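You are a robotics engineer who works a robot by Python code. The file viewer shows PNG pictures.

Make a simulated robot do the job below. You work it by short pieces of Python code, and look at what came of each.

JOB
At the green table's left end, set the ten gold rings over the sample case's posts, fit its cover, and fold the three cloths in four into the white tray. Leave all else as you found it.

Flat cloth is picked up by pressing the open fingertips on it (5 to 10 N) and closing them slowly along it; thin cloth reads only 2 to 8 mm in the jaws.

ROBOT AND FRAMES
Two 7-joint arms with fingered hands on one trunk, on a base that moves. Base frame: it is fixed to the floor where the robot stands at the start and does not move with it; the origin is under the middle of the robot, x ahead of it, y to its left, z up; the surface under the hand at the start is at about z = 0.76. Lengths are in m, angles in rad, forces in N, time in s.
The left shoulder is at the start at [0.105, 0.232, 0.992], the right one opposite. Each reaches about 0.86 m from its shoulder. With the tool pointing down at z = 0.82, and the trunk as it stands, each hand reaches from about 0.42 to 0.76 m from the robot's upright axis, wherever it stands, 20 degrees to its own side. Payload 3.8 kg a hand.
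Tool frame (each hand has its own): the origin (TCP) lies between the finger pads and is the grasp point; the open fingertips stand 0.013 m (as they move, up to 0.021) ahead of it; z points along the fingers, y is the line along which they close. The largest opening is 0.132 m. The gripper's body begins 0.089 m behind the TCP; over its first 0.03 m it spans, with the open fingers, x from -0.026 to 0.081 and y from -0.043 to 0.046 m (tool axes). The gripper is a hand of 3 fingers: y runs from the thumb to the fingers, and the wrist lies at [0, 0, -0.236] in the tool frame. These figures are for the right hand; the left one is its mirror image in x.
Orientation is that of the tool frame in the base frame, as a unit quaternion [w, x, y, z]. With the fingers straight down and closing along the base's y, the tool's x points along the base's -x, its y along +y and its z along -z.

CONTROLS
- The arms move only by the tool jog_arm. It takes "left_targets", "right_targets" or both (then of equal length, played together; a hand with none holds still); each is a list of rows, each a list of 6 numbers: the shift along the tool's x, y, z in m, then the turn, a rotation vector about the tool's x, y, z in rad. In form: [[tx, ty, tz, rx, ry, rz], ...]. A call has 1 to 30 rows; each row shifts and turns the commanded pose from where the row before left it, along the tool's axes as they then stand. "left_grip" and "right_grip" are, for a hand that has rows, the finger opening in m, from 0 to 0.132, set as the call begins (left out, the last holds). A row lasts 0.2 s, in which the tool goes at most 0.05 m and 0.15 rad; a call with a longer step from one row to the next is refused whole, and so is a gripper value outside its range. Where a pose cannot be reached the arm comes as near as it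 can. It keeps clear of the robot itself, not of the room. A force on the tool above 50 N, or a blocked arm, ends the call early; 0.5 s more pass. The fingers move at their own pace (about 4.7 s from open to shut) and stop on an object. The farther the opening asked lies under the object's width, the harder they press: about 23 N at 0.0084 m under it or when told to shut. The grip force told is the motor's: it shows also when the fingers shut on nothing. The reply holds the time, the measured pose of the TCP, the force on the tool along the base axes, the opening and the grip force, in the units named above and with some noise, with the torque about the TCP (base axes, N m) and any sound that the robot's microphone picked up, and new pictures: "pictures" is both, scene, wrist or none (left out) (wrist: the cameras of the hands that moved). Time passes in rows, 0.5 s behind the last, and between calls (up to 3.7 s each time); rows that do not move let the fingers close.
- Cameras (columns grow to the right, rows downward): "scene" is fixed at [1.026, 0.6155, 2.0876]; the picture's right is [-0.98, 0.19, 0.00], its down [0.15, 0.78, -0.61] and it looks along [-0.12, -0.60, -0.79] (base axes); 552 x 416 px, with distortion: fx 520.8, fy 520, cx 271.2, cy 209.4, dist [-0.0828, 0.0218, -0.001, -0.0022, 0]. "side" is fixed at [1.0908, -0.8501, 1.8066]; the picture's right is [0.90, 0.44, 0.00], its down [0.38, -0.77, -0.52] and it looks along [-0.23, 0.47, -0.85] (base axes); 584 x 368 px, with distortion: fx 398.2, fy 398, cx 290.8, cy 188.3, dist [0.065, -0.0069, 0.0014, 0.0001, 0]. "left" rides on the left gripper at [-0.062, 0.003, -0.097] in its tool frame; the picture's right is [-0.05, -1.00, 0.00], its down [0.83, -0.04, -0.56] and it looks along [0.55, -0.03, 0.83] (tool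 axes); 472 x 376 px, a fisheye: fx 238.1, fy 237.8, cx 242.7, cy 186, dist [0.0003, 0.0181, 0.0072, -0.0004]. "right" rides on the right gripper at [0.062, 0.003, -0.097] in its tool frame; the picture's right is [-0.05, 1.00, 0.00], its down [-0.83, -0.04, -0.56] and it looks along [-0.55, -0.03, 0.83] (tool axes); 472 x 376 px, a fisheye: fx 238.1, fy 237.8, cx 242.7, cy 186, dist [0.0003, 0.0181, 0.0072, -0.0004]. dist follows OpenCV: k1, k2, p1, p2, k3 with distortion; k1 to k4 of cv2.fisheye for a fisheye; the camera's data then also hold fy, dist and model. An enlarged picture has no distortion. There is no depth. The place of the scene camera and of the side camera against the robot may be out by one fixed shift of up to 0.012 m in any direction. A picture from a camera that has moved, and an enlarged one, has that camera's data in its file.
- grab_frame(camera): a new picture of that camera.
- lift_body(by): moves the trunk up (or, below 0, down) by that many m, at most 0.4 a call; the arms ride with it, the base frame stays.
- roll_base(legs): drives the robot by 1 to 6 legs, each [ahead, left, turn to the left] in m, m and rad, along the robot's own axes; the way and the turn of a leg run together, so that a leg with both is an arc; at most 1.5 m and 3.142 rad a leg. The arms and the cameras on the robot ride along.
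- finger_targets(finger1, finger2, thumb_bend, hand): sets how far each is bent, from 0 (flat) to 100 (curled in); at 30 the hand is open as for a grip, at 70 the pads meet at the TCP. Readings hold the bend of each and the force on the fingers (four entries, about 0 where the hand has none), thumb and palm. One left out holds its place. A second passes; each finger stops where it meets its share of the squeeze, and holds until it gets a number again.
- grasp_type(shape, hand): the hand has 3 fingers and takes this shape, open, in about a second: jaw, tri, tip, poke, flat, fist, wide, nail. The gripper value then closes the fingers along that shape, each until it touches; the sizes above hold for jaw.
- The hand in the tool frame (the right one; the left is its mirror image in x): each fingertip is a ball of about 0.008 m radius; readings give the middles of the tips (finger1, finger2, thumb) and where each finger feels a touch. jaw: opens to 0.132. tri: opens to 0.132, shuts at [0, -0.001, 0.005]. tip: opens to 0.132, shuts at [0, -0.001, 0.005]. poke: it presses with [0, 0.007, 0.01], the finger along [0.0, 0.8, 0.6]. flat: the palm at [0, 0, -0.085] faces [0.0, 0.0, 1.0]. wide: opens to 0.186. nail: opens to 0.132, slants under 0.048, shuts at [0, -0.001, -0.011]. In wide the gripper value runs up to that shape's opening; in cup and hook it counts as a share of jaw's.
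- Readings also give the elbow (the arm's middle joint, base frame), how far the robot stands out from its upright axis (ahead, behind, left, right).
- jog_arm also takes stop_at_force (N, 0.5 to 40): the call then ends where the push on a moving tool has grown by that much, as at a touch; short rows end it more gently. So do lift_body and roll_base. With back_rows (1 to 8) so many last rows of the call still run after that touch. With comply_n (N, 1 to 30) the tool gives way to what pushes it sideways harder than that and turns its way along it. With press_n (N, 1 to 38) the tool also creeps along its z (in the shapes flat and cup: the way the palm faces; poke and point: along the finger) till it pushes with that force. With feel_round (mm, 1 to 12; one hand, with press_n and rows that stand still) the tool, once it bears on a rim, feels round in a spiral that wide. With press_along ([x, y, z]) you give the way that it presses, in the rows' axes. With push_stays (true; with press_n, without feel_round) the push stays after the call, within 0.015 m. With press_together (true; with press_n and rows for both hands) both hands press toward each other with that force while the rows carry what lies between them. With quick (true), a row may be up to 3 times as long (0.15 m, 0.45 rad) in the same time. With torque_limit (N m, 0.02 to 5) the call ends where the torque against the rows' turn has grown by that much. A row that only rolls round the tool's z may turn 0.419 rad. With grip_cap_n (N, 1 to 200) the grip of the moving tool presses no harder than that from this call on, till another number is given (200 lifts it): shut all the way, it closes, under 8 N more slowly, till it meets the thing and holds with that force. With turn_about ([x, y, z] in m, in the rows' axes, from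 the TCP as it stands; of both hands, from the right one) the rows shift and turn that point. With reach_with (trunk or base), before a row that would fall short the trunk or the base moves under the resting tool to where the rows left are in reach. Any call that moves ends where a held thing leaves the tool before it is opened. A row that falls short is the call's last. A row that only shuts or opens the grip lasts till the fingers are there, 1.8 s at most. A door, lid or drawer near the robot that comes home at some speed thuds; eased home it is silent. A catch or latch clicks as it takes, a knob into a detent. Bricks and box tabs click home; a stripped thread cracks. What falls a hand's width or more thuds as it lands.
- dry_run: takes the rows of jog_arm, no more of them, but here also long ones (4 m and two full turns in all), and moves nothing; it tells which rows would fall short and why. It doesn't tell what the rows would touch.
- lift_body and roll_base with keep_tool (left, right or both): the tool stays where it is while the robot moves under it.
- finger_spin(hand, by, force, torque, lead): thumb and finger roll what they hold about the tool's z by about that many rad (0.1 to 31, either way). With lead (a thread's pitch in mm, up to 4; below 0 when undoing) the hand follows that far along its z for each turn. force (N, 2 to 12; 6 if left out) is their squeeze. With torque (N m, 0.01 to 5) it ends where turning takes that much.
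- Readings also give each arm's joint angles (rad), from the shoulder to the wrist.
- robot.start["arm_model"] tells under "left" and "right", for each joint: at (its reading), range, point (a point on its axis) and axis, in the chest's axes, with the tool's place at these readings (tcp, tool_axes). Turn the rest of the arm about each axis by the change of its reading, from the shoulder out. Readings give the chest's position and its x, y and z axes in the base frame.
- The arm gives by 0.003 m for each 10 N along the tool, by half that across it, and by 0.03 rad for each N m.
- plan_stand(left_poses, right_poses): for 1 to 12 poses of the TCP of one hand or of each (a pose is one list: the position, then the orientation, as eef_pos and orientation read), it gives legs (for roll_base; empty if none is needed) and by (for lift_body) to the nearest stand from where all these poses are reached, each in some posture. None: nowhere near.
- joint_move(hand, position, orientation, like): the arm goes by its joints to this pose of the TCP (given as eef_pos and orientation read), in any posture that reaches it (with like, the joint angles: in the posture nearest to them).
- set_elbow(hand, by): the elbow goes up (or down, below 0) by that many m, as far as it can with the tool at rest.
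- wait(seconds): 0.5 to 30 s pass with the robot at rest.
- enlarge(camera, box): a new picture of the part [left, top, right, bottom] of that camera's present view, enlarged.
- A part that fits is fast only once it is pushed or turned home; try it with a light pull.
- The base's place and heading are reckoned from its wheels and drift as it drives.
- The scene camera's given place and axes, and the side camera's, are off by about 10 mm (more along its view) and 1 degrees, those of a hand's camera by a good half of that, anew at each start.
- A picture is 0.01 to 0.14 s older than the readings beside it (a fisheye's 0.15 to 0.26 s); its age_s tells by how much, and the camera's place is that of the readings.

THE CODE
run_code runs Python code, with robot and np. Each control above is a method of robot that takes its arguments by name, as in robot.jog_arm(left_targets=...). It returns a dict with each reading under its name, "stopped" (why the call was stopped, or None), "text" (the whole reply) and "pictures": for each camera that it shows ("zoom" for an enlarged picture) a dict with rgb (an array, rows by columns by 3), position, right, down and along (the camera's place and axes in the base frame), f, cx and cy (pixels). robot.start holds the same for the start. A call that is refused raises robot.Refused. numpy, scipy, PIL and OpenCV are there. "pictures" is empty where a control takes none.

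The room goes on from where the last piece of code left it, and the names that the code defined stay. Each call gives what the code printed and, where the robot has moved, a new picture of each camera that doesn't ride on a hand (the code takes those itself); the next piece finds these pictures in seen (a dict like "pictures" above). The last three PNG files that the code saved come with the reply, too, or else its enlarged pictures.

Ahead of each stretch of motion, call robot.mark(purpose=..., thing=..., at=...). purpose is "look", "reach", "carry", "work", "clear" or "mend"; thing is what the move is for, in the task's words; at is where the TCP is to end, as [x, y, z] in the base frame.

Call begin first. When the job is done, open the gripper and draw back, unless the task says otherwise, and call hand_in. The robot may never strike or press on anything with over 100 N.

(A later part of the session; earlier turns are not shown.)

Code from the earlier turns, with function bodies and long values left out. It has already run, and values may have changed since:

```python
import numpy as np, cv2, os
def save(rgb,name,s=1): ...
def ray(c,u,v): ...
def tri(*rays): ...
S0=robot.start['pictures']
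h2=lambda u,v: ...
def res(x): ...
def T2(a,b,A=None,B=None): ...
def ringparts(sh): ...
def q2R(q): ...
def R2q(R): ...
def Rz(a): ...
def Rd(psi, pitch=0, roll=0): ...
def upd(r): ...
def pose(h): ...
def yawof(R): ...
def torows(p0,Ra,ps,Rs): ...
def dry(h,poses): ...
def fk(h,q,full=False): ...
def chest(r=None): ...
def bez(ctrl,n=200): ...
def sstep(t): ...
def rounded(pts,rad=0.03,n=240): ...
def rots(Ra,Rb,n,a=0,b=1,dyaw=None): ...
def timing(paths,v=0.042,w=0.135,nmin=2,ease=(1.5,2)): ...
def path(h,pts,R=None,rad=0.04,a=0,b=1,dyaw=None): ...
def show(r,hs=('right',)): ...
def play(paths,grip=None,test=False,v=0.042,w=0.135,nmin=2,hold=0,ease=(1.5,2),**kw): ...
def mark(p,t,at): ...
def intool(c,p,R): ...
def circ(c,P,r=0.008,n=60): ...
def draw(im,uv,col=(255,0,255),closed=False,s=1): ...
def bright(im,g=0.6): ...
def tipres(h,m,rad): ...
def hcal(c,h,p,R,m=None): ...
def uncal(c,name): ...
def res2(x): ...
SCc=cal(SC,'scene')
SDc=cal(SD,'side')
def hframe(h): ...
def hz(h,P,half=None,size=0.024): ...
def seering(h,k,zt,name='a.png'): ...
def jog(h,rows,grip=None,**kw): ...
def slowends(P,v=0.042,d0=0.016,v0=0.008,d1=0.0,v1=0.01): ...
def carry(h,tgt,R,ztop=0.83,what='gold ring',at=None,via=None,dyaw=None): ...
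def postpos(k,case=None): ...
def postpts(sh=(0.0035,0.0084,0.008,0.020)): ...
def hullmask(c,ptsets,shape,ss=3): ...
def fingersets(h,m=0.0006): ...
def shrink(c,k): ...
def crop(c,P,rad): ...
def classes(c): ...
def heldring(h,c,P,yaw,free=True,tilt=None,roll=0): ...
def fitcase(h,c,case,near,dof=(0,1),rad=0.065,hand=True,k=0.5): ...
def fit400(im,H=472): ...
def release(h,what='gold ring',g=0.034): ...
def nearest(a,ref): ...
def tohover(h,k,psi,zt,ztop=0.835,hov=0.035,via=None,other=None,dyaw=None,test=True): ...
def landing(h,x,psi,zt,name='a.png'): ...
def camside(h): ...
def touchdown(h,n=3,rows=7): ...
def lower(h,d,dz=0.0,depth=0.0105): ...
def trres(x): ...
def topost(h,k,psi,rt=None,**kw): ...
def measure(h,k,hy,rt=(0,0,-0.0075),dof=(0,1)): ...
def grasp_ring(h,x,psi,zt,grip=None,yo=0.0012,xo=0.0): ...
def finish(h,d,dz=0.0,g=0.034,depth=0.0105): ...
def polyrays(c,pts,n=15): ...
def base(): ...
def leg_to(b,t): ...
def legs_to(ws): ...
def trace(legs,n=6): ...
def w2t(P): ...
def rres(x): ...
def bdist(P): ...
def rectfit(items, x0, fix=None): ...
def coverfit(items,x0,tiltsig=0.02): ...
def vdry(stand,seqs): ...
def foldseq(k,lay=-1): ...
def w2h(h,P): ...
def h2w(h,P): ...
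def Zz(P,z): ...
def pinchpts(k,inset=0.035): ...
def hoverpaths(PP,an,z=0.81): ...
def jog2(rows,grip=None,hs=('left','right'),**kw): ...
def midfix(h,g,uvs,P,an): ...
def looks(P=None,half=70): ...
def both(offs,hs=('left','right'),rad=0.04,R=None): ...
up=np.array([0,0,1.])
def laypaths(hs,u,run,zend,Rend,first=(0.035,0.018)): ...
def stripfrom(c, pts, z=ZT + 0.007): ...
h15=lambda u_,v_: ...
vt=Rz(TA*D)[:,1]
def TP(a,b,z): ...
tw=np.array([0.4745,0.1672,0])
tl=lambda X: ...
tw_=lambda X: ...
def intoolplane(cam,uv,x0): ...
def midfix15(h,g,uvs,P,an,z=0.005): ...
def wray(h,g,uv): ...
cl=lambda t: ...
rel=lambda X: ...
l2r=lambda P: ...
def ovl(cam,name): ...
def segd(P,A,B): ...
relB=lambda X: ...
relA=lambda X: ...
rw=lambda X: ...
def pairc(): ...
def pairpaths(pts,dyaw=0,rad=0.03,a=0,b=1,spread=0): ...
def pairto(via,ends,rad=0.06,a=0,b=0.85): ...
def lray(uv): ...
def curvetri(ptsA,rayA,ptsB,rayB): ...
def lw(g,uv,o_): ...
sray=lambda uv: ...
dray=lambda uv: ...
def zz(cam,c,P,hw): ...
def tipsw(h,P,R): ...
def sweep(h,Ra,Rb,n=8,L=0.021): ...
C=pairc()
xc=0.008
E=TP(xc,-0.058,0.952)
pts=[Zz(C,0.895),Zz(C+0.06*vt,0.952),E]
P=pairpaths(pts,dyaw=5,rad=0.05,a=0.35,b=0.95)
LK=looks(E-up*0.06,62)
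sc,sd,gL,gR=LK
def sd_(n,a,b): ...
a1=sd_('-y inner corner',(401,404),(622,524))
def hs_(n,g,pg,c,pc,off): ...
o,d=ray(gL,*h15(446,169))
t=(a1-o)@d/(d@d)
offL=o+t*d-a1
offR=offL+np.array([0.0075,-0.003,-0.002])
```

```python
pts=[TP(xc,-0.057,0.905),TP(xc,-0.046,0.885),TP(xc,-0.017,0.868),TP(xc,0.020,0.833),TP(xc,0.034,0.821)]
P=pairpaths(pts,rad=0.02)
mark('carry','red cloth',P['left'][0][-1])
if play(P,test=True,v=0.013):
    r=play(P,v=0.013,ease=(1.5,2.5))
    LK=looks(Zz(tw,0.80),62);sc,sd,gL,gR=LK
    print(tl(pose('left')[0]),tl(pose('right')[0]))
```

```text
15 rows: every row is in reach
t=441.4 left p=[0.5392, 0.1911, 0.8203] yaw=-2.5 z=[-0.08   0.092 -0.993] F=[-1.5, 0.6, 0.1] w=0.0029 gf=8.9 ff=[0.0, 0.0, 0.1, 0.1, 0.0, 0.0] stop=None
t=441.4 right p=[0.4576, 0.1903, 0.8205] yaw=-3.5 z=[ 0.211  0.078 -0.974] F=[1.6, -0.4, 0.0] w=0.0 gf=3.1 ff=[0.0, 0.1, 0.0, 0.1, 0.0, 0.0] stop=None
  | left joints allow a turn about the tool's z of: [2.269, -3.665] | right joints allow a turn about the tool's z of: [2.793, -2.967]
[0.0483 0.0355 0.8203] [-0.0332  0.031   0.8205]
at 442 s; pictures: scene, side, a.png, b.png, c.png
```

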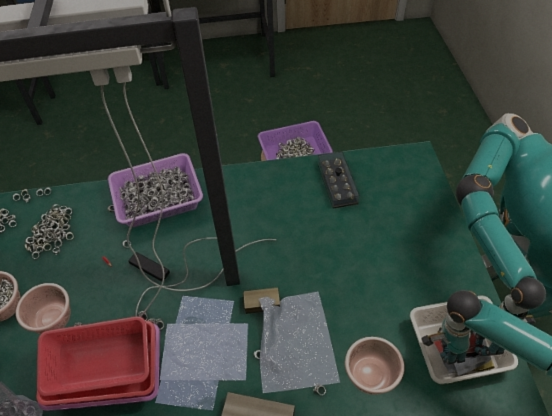

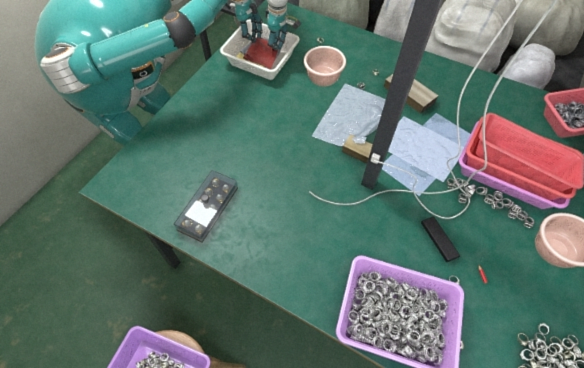

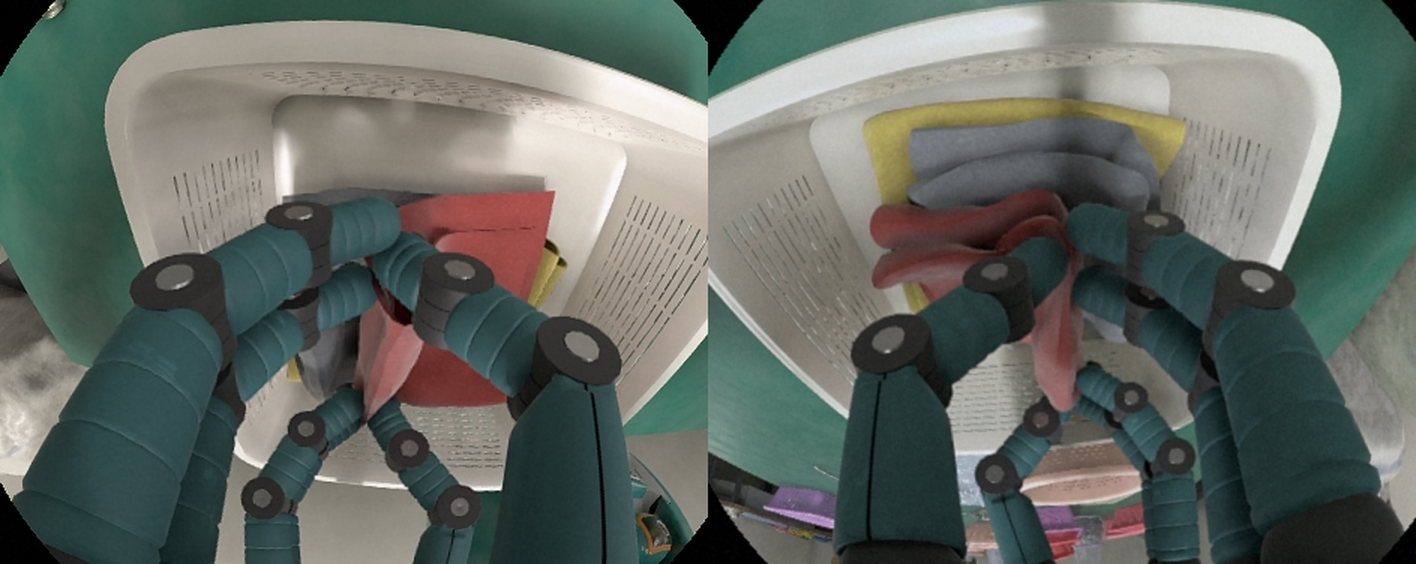

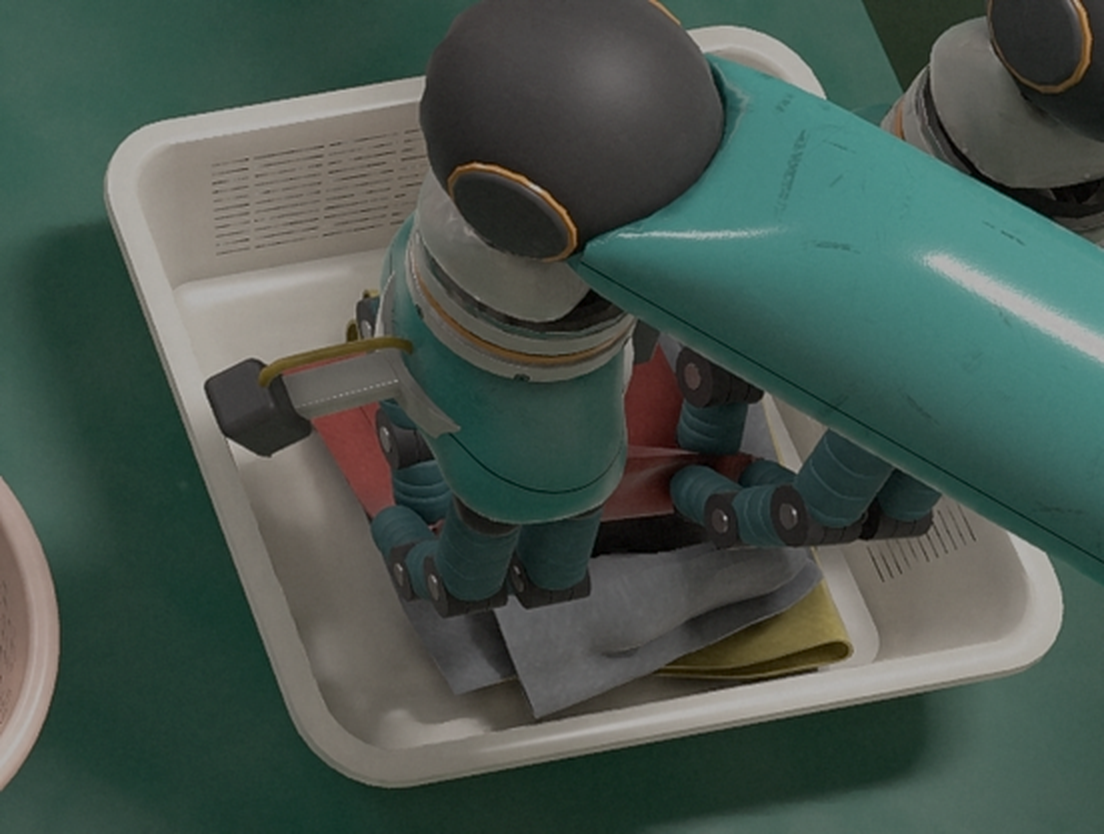

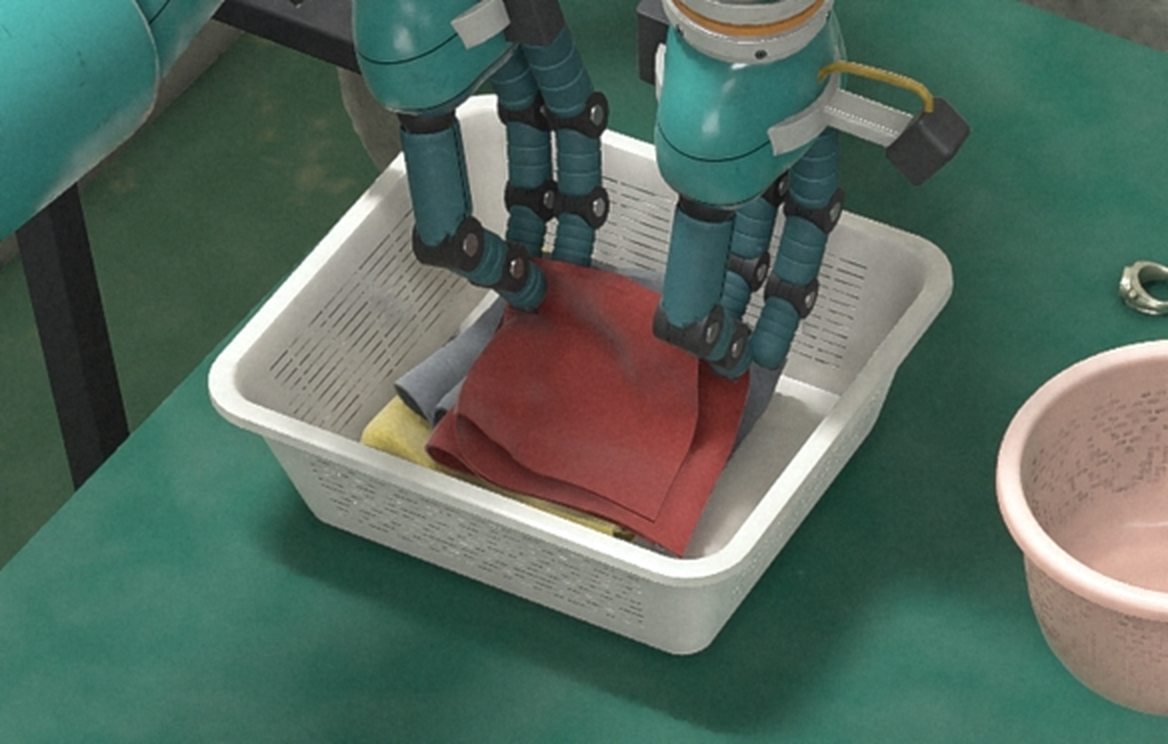

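```python
C=pairc()
mark('clear','red cloth',pose('left')[0]+0.010*vt+up*0.075)
r=play(pairpaths([C+0.010*vt+up*0.003]),grip={'left':0.03,'right':0.03},v=0.0025,nmin=5,grip_cap_n=200)
if not r['stopped']:
    C=pairc();r=play(pairpaths([C+0.003*vt+up*0.02,C+0.003*vt+up*0.075],rad=0.01),v=0.02,ease=(2,1.5))
LK=looks(Zz(tw,0.80),62);sc,sd,gL,gR=LK
```

```text
t=443.6 left p=[0.5401, 0.2013, 0.8233] yaw=-2.5 z=[-0.08   0.092 -0.993] F=[-0.6, 0.7, 0.0] w=0.0308 gf=0.1 ff=[0.1, 0.1, 0.0, 0.0, 0.0, 0.0] stop=None
t=443.6 right p=[0.458, 0.2003, 0.8244] yaw=-3.7 z=[ 0.213  0.078 -0.974] F=[0.0, -0.2, 0.0] w=0.0297 gf=0.0 ff=[0.1, 0.0, 0.1, 0.1, 0.1, 0.1] stop=None
  | left joints allow a turn about the tool's z of: [2.269, -3.665] | right joints allow a turn about the tool's z of: [2.967, -2.967]
t=445.3 left p=[0.54, 0.2043, 0.8987] yaw=-2.7 z=[-0.08   0.094 -0.992] F=[-0.3, 0.6, 0.2] w=0.0308 gf=0.1 ff=[0.0, 0.0, 0.1, 0.0, 0.1, 0.0] stop=None
t=445.3 right p=[0.4579, 0.204, 0.8993] yaw=-3.8 z=[ 0.211  0.078 -0.974] F=[0.3, -0.1, -0.4] w=0.0297 gf=0.1 ff=[0.0, 0.1, 0.0, 0.0, 0.0, 0.0] stop=None
  | left joints allow a turn about the tool's z of: [2.269, -3.84] | right joints allow a turn about the tool's z of: [2.967, -2.967]
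at 445 s; pictures: scene, side, a.png, b.png, c.png
```

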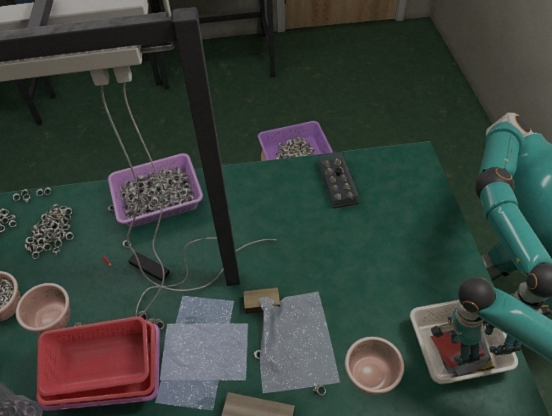

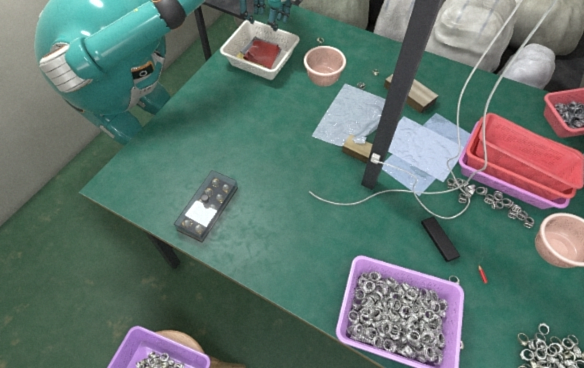

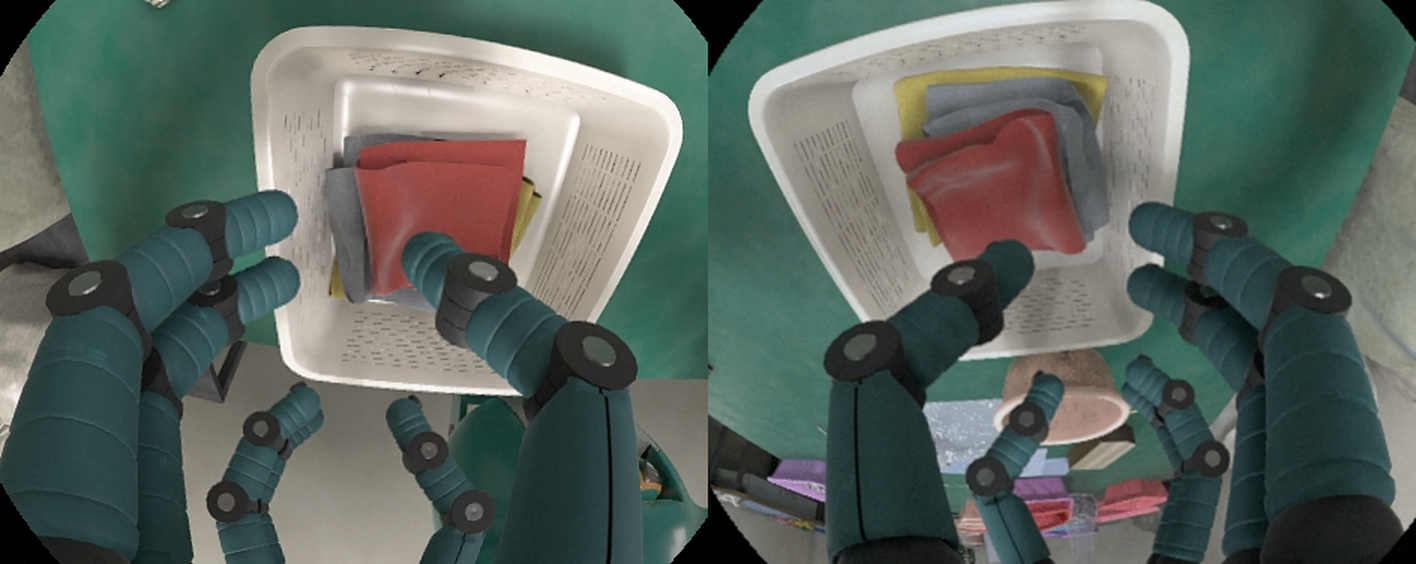

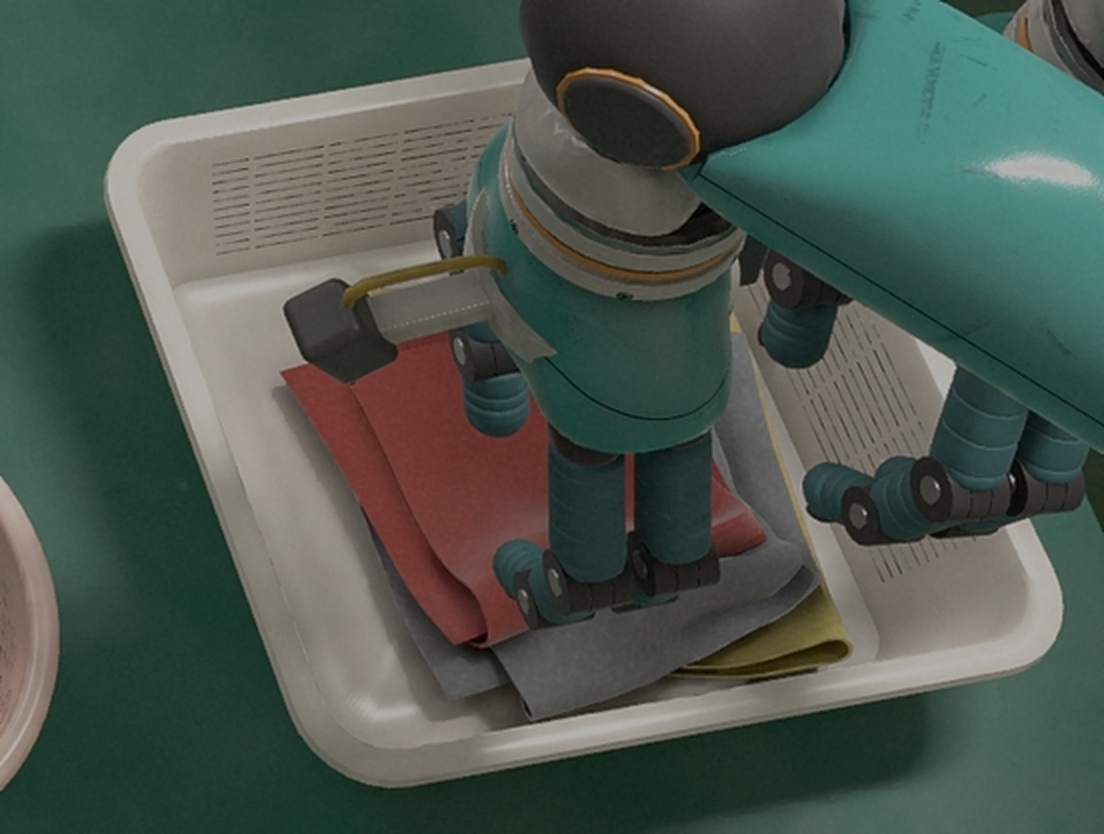

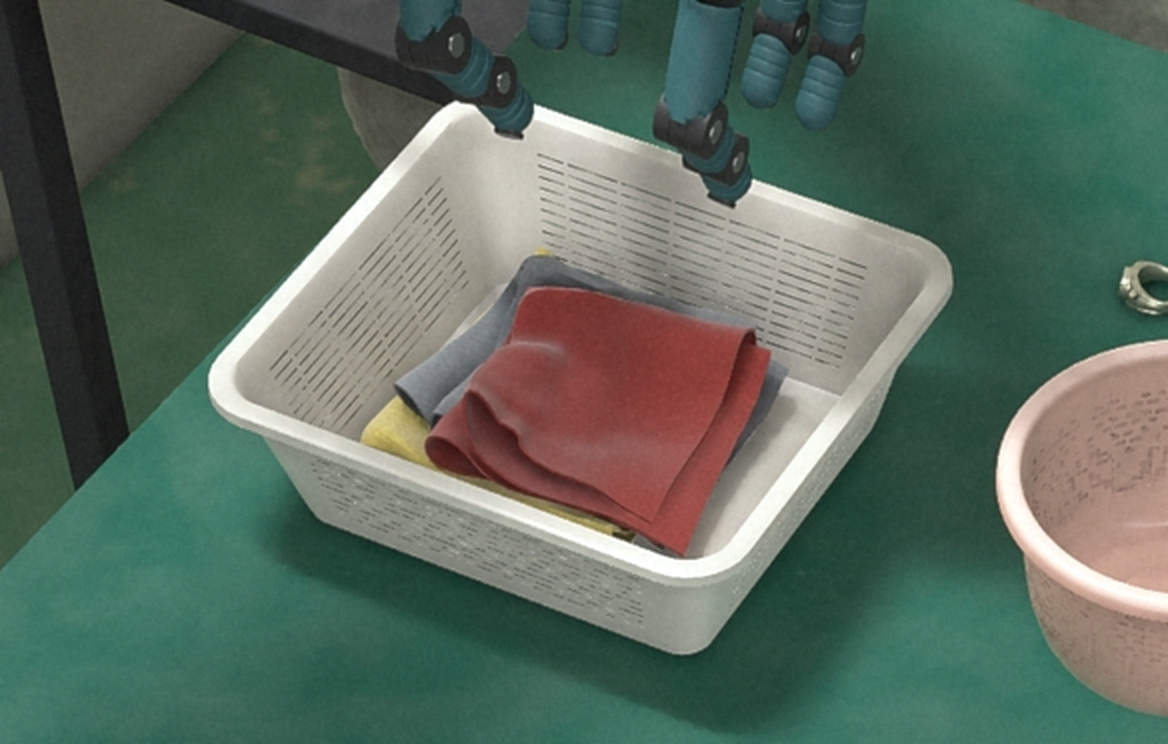

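```python
Pc=TP(0.0,0.0,0.795)
zL=hz('left',Pc,half=80);zR=hz('right',Pc,half=80)
save(np.hstack([bright(zL['rgb'],0.8),bright(zR['rgb'],0.8)]),'a.png',1.6)
sd2=zz('side',SDc,Zz(tw,0.795),33);save(bright(sd2['rgb'],0.8),'c.png',2)
sd_('red inner corner',(281,372),(683,556));sd_('red fold end inner',(452,644),(770,350));sd_('red fold end outer',(485,640),(752,330));sd_('red fold crease end',(765,540),(527,290))
hs_('top crease end (R,side)',gR,(905-708,178),sd,(467,391),offR);hs_('under crease end (R,side)',gR,(897-708,150),sd,(426,442),offR)
hs_('outer corner (L,side)',gL,(521,163),sd,(654,521),offL);hs_('inner corner (L,side)',gL,(526,140),sd,(683,556),offL)
```

```text
red inner corner [ 0.0638 -0.0407] 0.7686 [0.0001 0.0001]
red fold end inner [0.0506 0.058 ] 0.7887 [0.0007 0.0007]
red fold end outer [0.042 0.06 ] 0.7935 [0.0011 0.0011]
red fold crease end [-0.0533  0.0443] 0.7889 [0.0005 0.0005]
top crease end (R,side) [-0.0307 -0.0385] 0.8098 [0.0001 0.0001]
under crease end (R,side) [-0.0424 -0.0487] 0.7886 [0.0027 0.0027]
outer corner (L,side) [ 0.0515 -0.0398] 0.78 [0.0004 0.0004]
inner corner (L,side) [ 0.0649 -0.043 ] 0.771 [0.0003 0.0003]
at 445 s; pictures: a.png, c.png
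```

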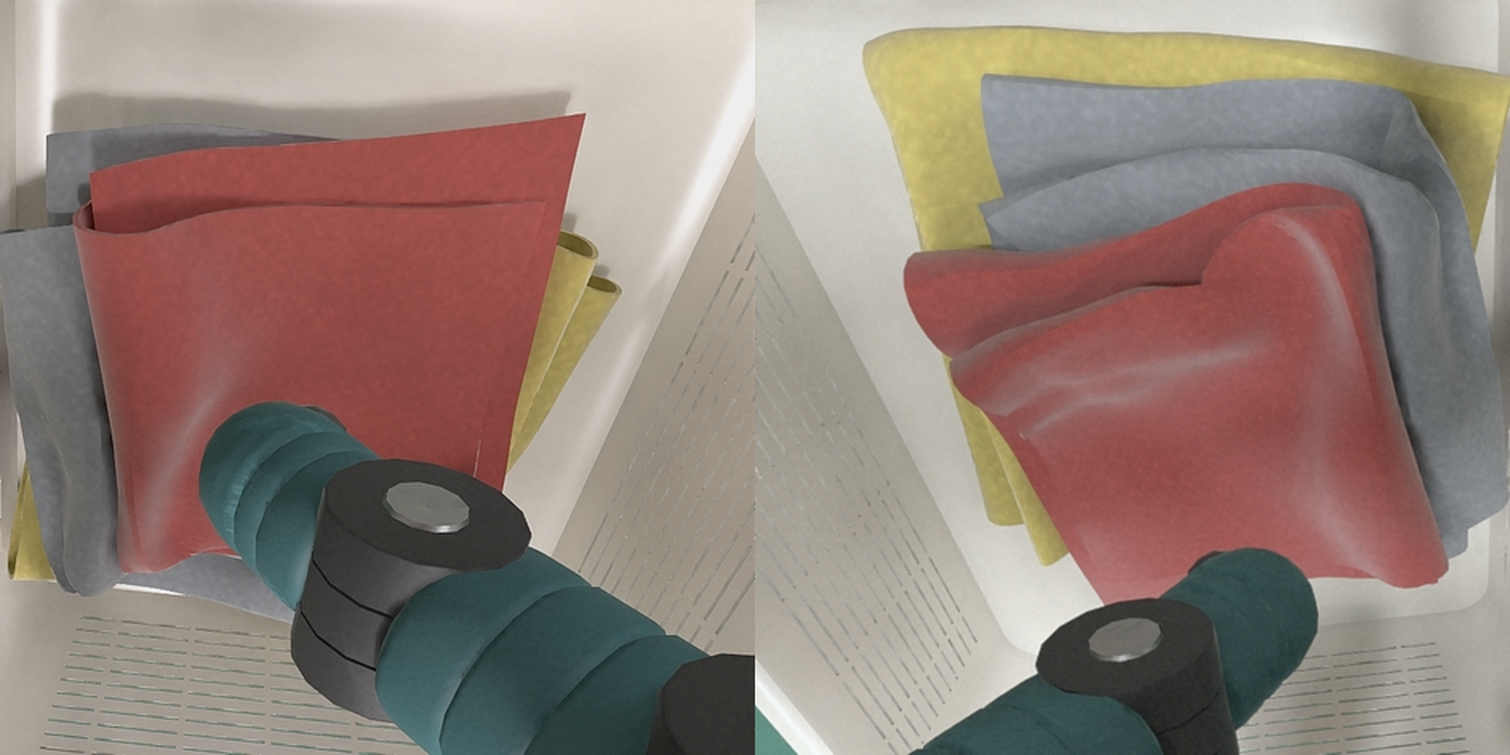

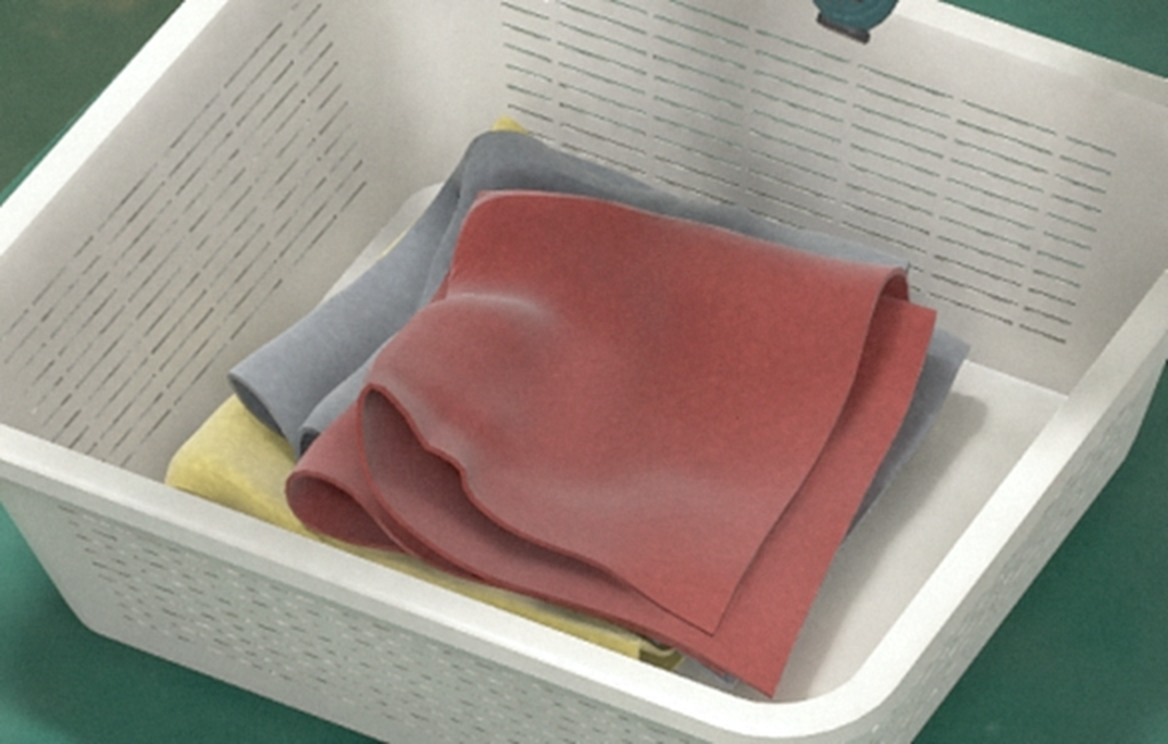

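```python
pL,_=pose('left');pR,_=pose('right')
EL=np.array([0.47,0.10,1.00]);ER=np.array([0.45,-0.26,0.98])
P={'right':path('right',[np.array([0.445,0.12,0.945]),np.array([0.45,-0.10,0.975]),ER],Rd(-8,4,0),rad=0.08),
   'left':path('left',[np.array([0.545,0.20,0.96]),np.array([0.53,0.17,0.995]),EL],Rd(-2,0,0),rad=0.04)}
ok=play(P,test=True)
T=timing([P['left'],P['right']],0.042,0.135,2,(1.5,2))
print(np.round(np.linalg.norm(T[0][0]-T[1][0],axis=1),3))
if ok:
    mark('clear','white tray',EL)
    r=play(P,grip={'left':0.1,'right':0.1})
```

```text
14 rows: every row is in reach
[0.085 0.1   0.123 0.148 0.173 0.197 0.219 0.24  0.262 0.286 0.31  0.335
 0.355 0.361]
t=448.5 right p=[0.4521, -0.2604, 0.9803] yaw=-7.7 z=[ 0.07  -0.009 -0.998] F=[0.2, -0.1, -0.2] w=0.0974 gf=0.0 ff=[0.0, 0.0, 0.0, 0.1, 0.0, 0.0] stop=None
t=448.5 left p=[0.4703, 0.0995, 0.9998] yaw=-1.8 z=[ 0.002 -0.002 -1.   ] F=[-0.3, 0.7, -0.2] w=0.0993 gf=0.0 ff=[0.0, 0.0, 0.0, 0.0, 0.0, 0.1] stop=None
  | left joints allow a turn about the tool's z of: [2.618, -3.491] | right joints allow a turn about the tool's z of: [3.142, -3.142]
at 448 s; pictures: scene, side
```

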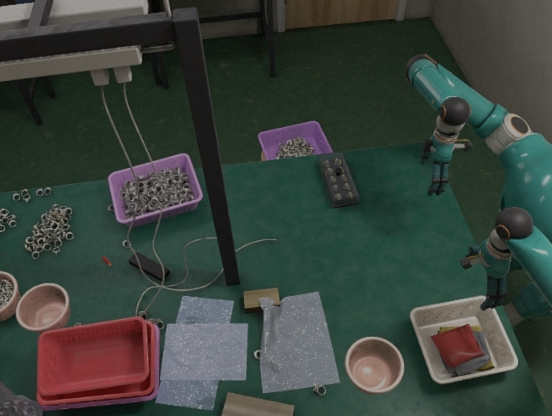

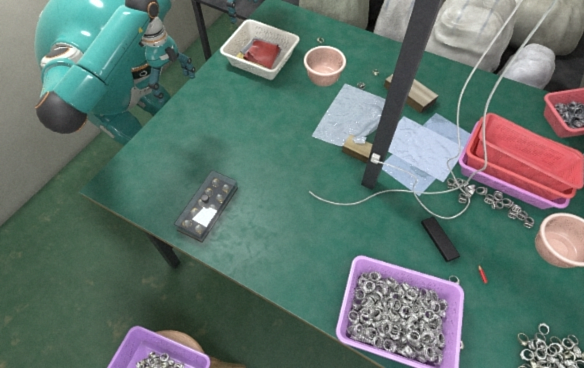

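```python
import cv2
def rs(im,w): return cv2.resize(im,(w,int(im.shape[0]*w/im.shape[1])),interpolation=cv2.INTER_CUBIC)
t1=zz('scene',SCc,Zz(tw,0.79),60);t2=zz('side',SDc,Zz(tw,0.79),45)
cs=np.array([0.631,-0.466,0.78]);c1=zz('scene',SCc,cs,45);c2=zz('side',SDc,cs,58)
A=np.hstack([rs(bright(t1['rgb'],0.75),760),rs(bright(c1['rgb'],0.6),760)]);B=np.hstack([rs(t2['rgb'],760),rs(bright(c2['rgb'],0.8),760)])
save(np.vstack([A,B]),'a.png',1)
now={c:robot.grab_frame(camera=c)['pictures'][c]['rgb'] for c in('scene','side')}
save(np.hstack([S0['scene']['rgb'],now['scene']]),'b.png',1.4);save(np.hstack([S0['side']['rgb'],now['side']]),'c.png',1.35)
```

```text
at 448 s; pictures: a.png, b.png, c.png
```

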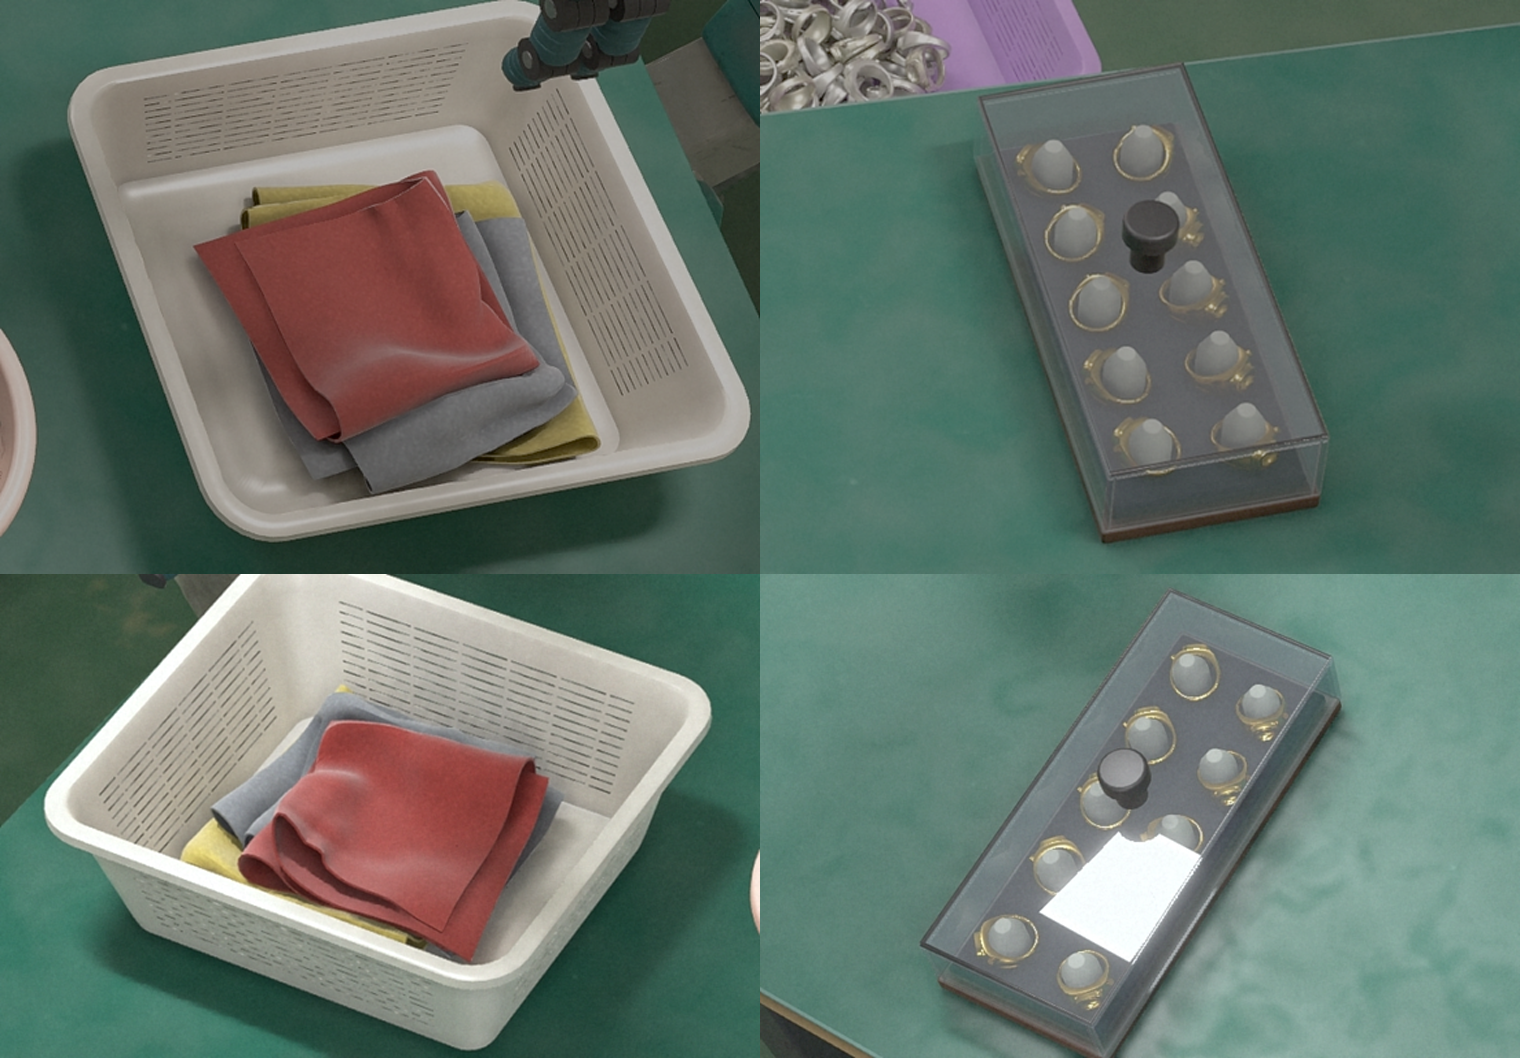

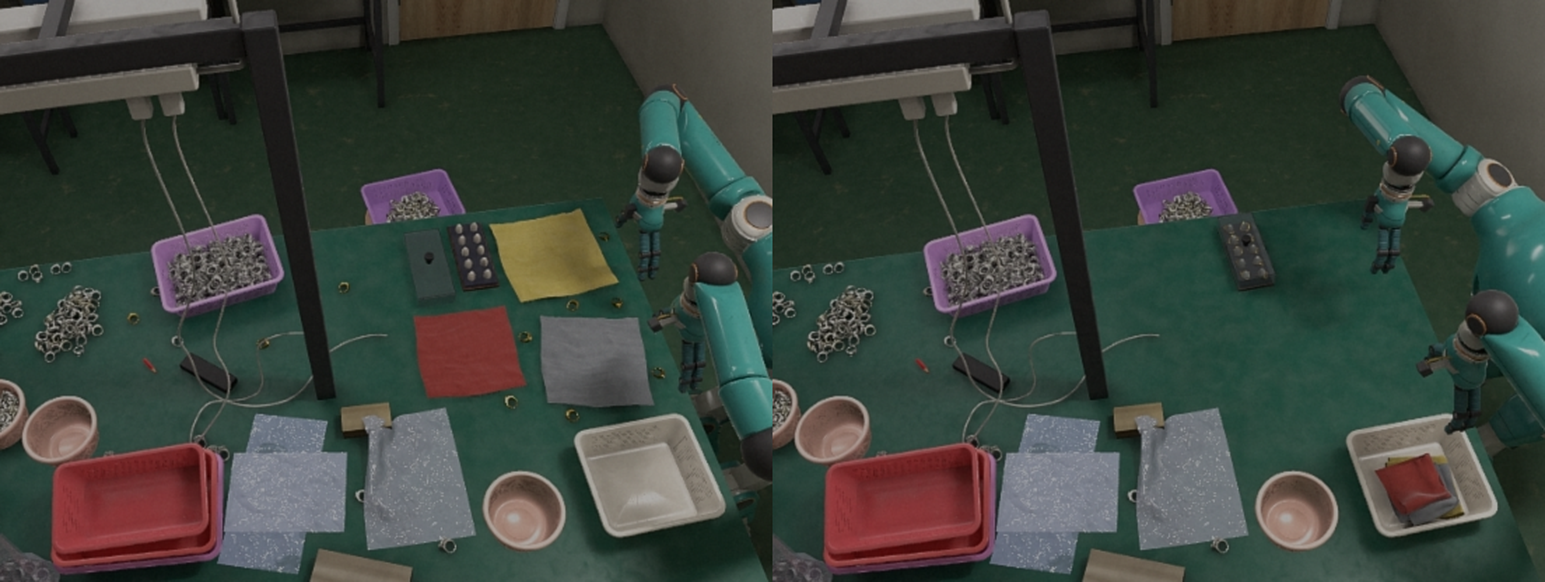

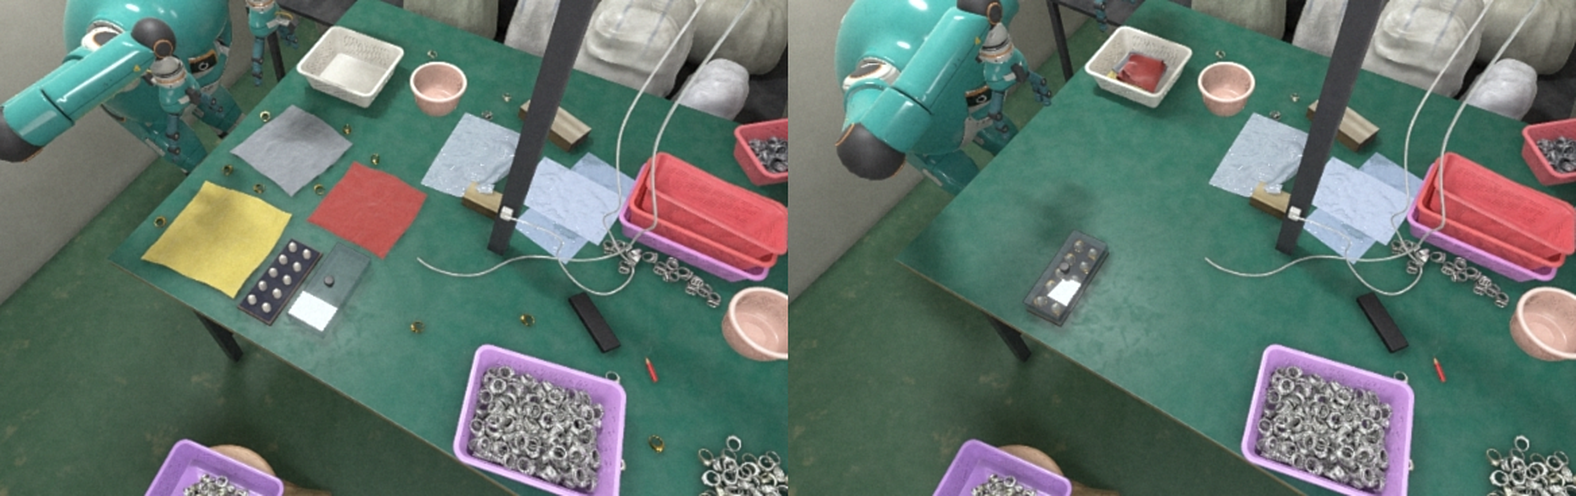

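Request:
hand_in()

```text
Handed in.
```

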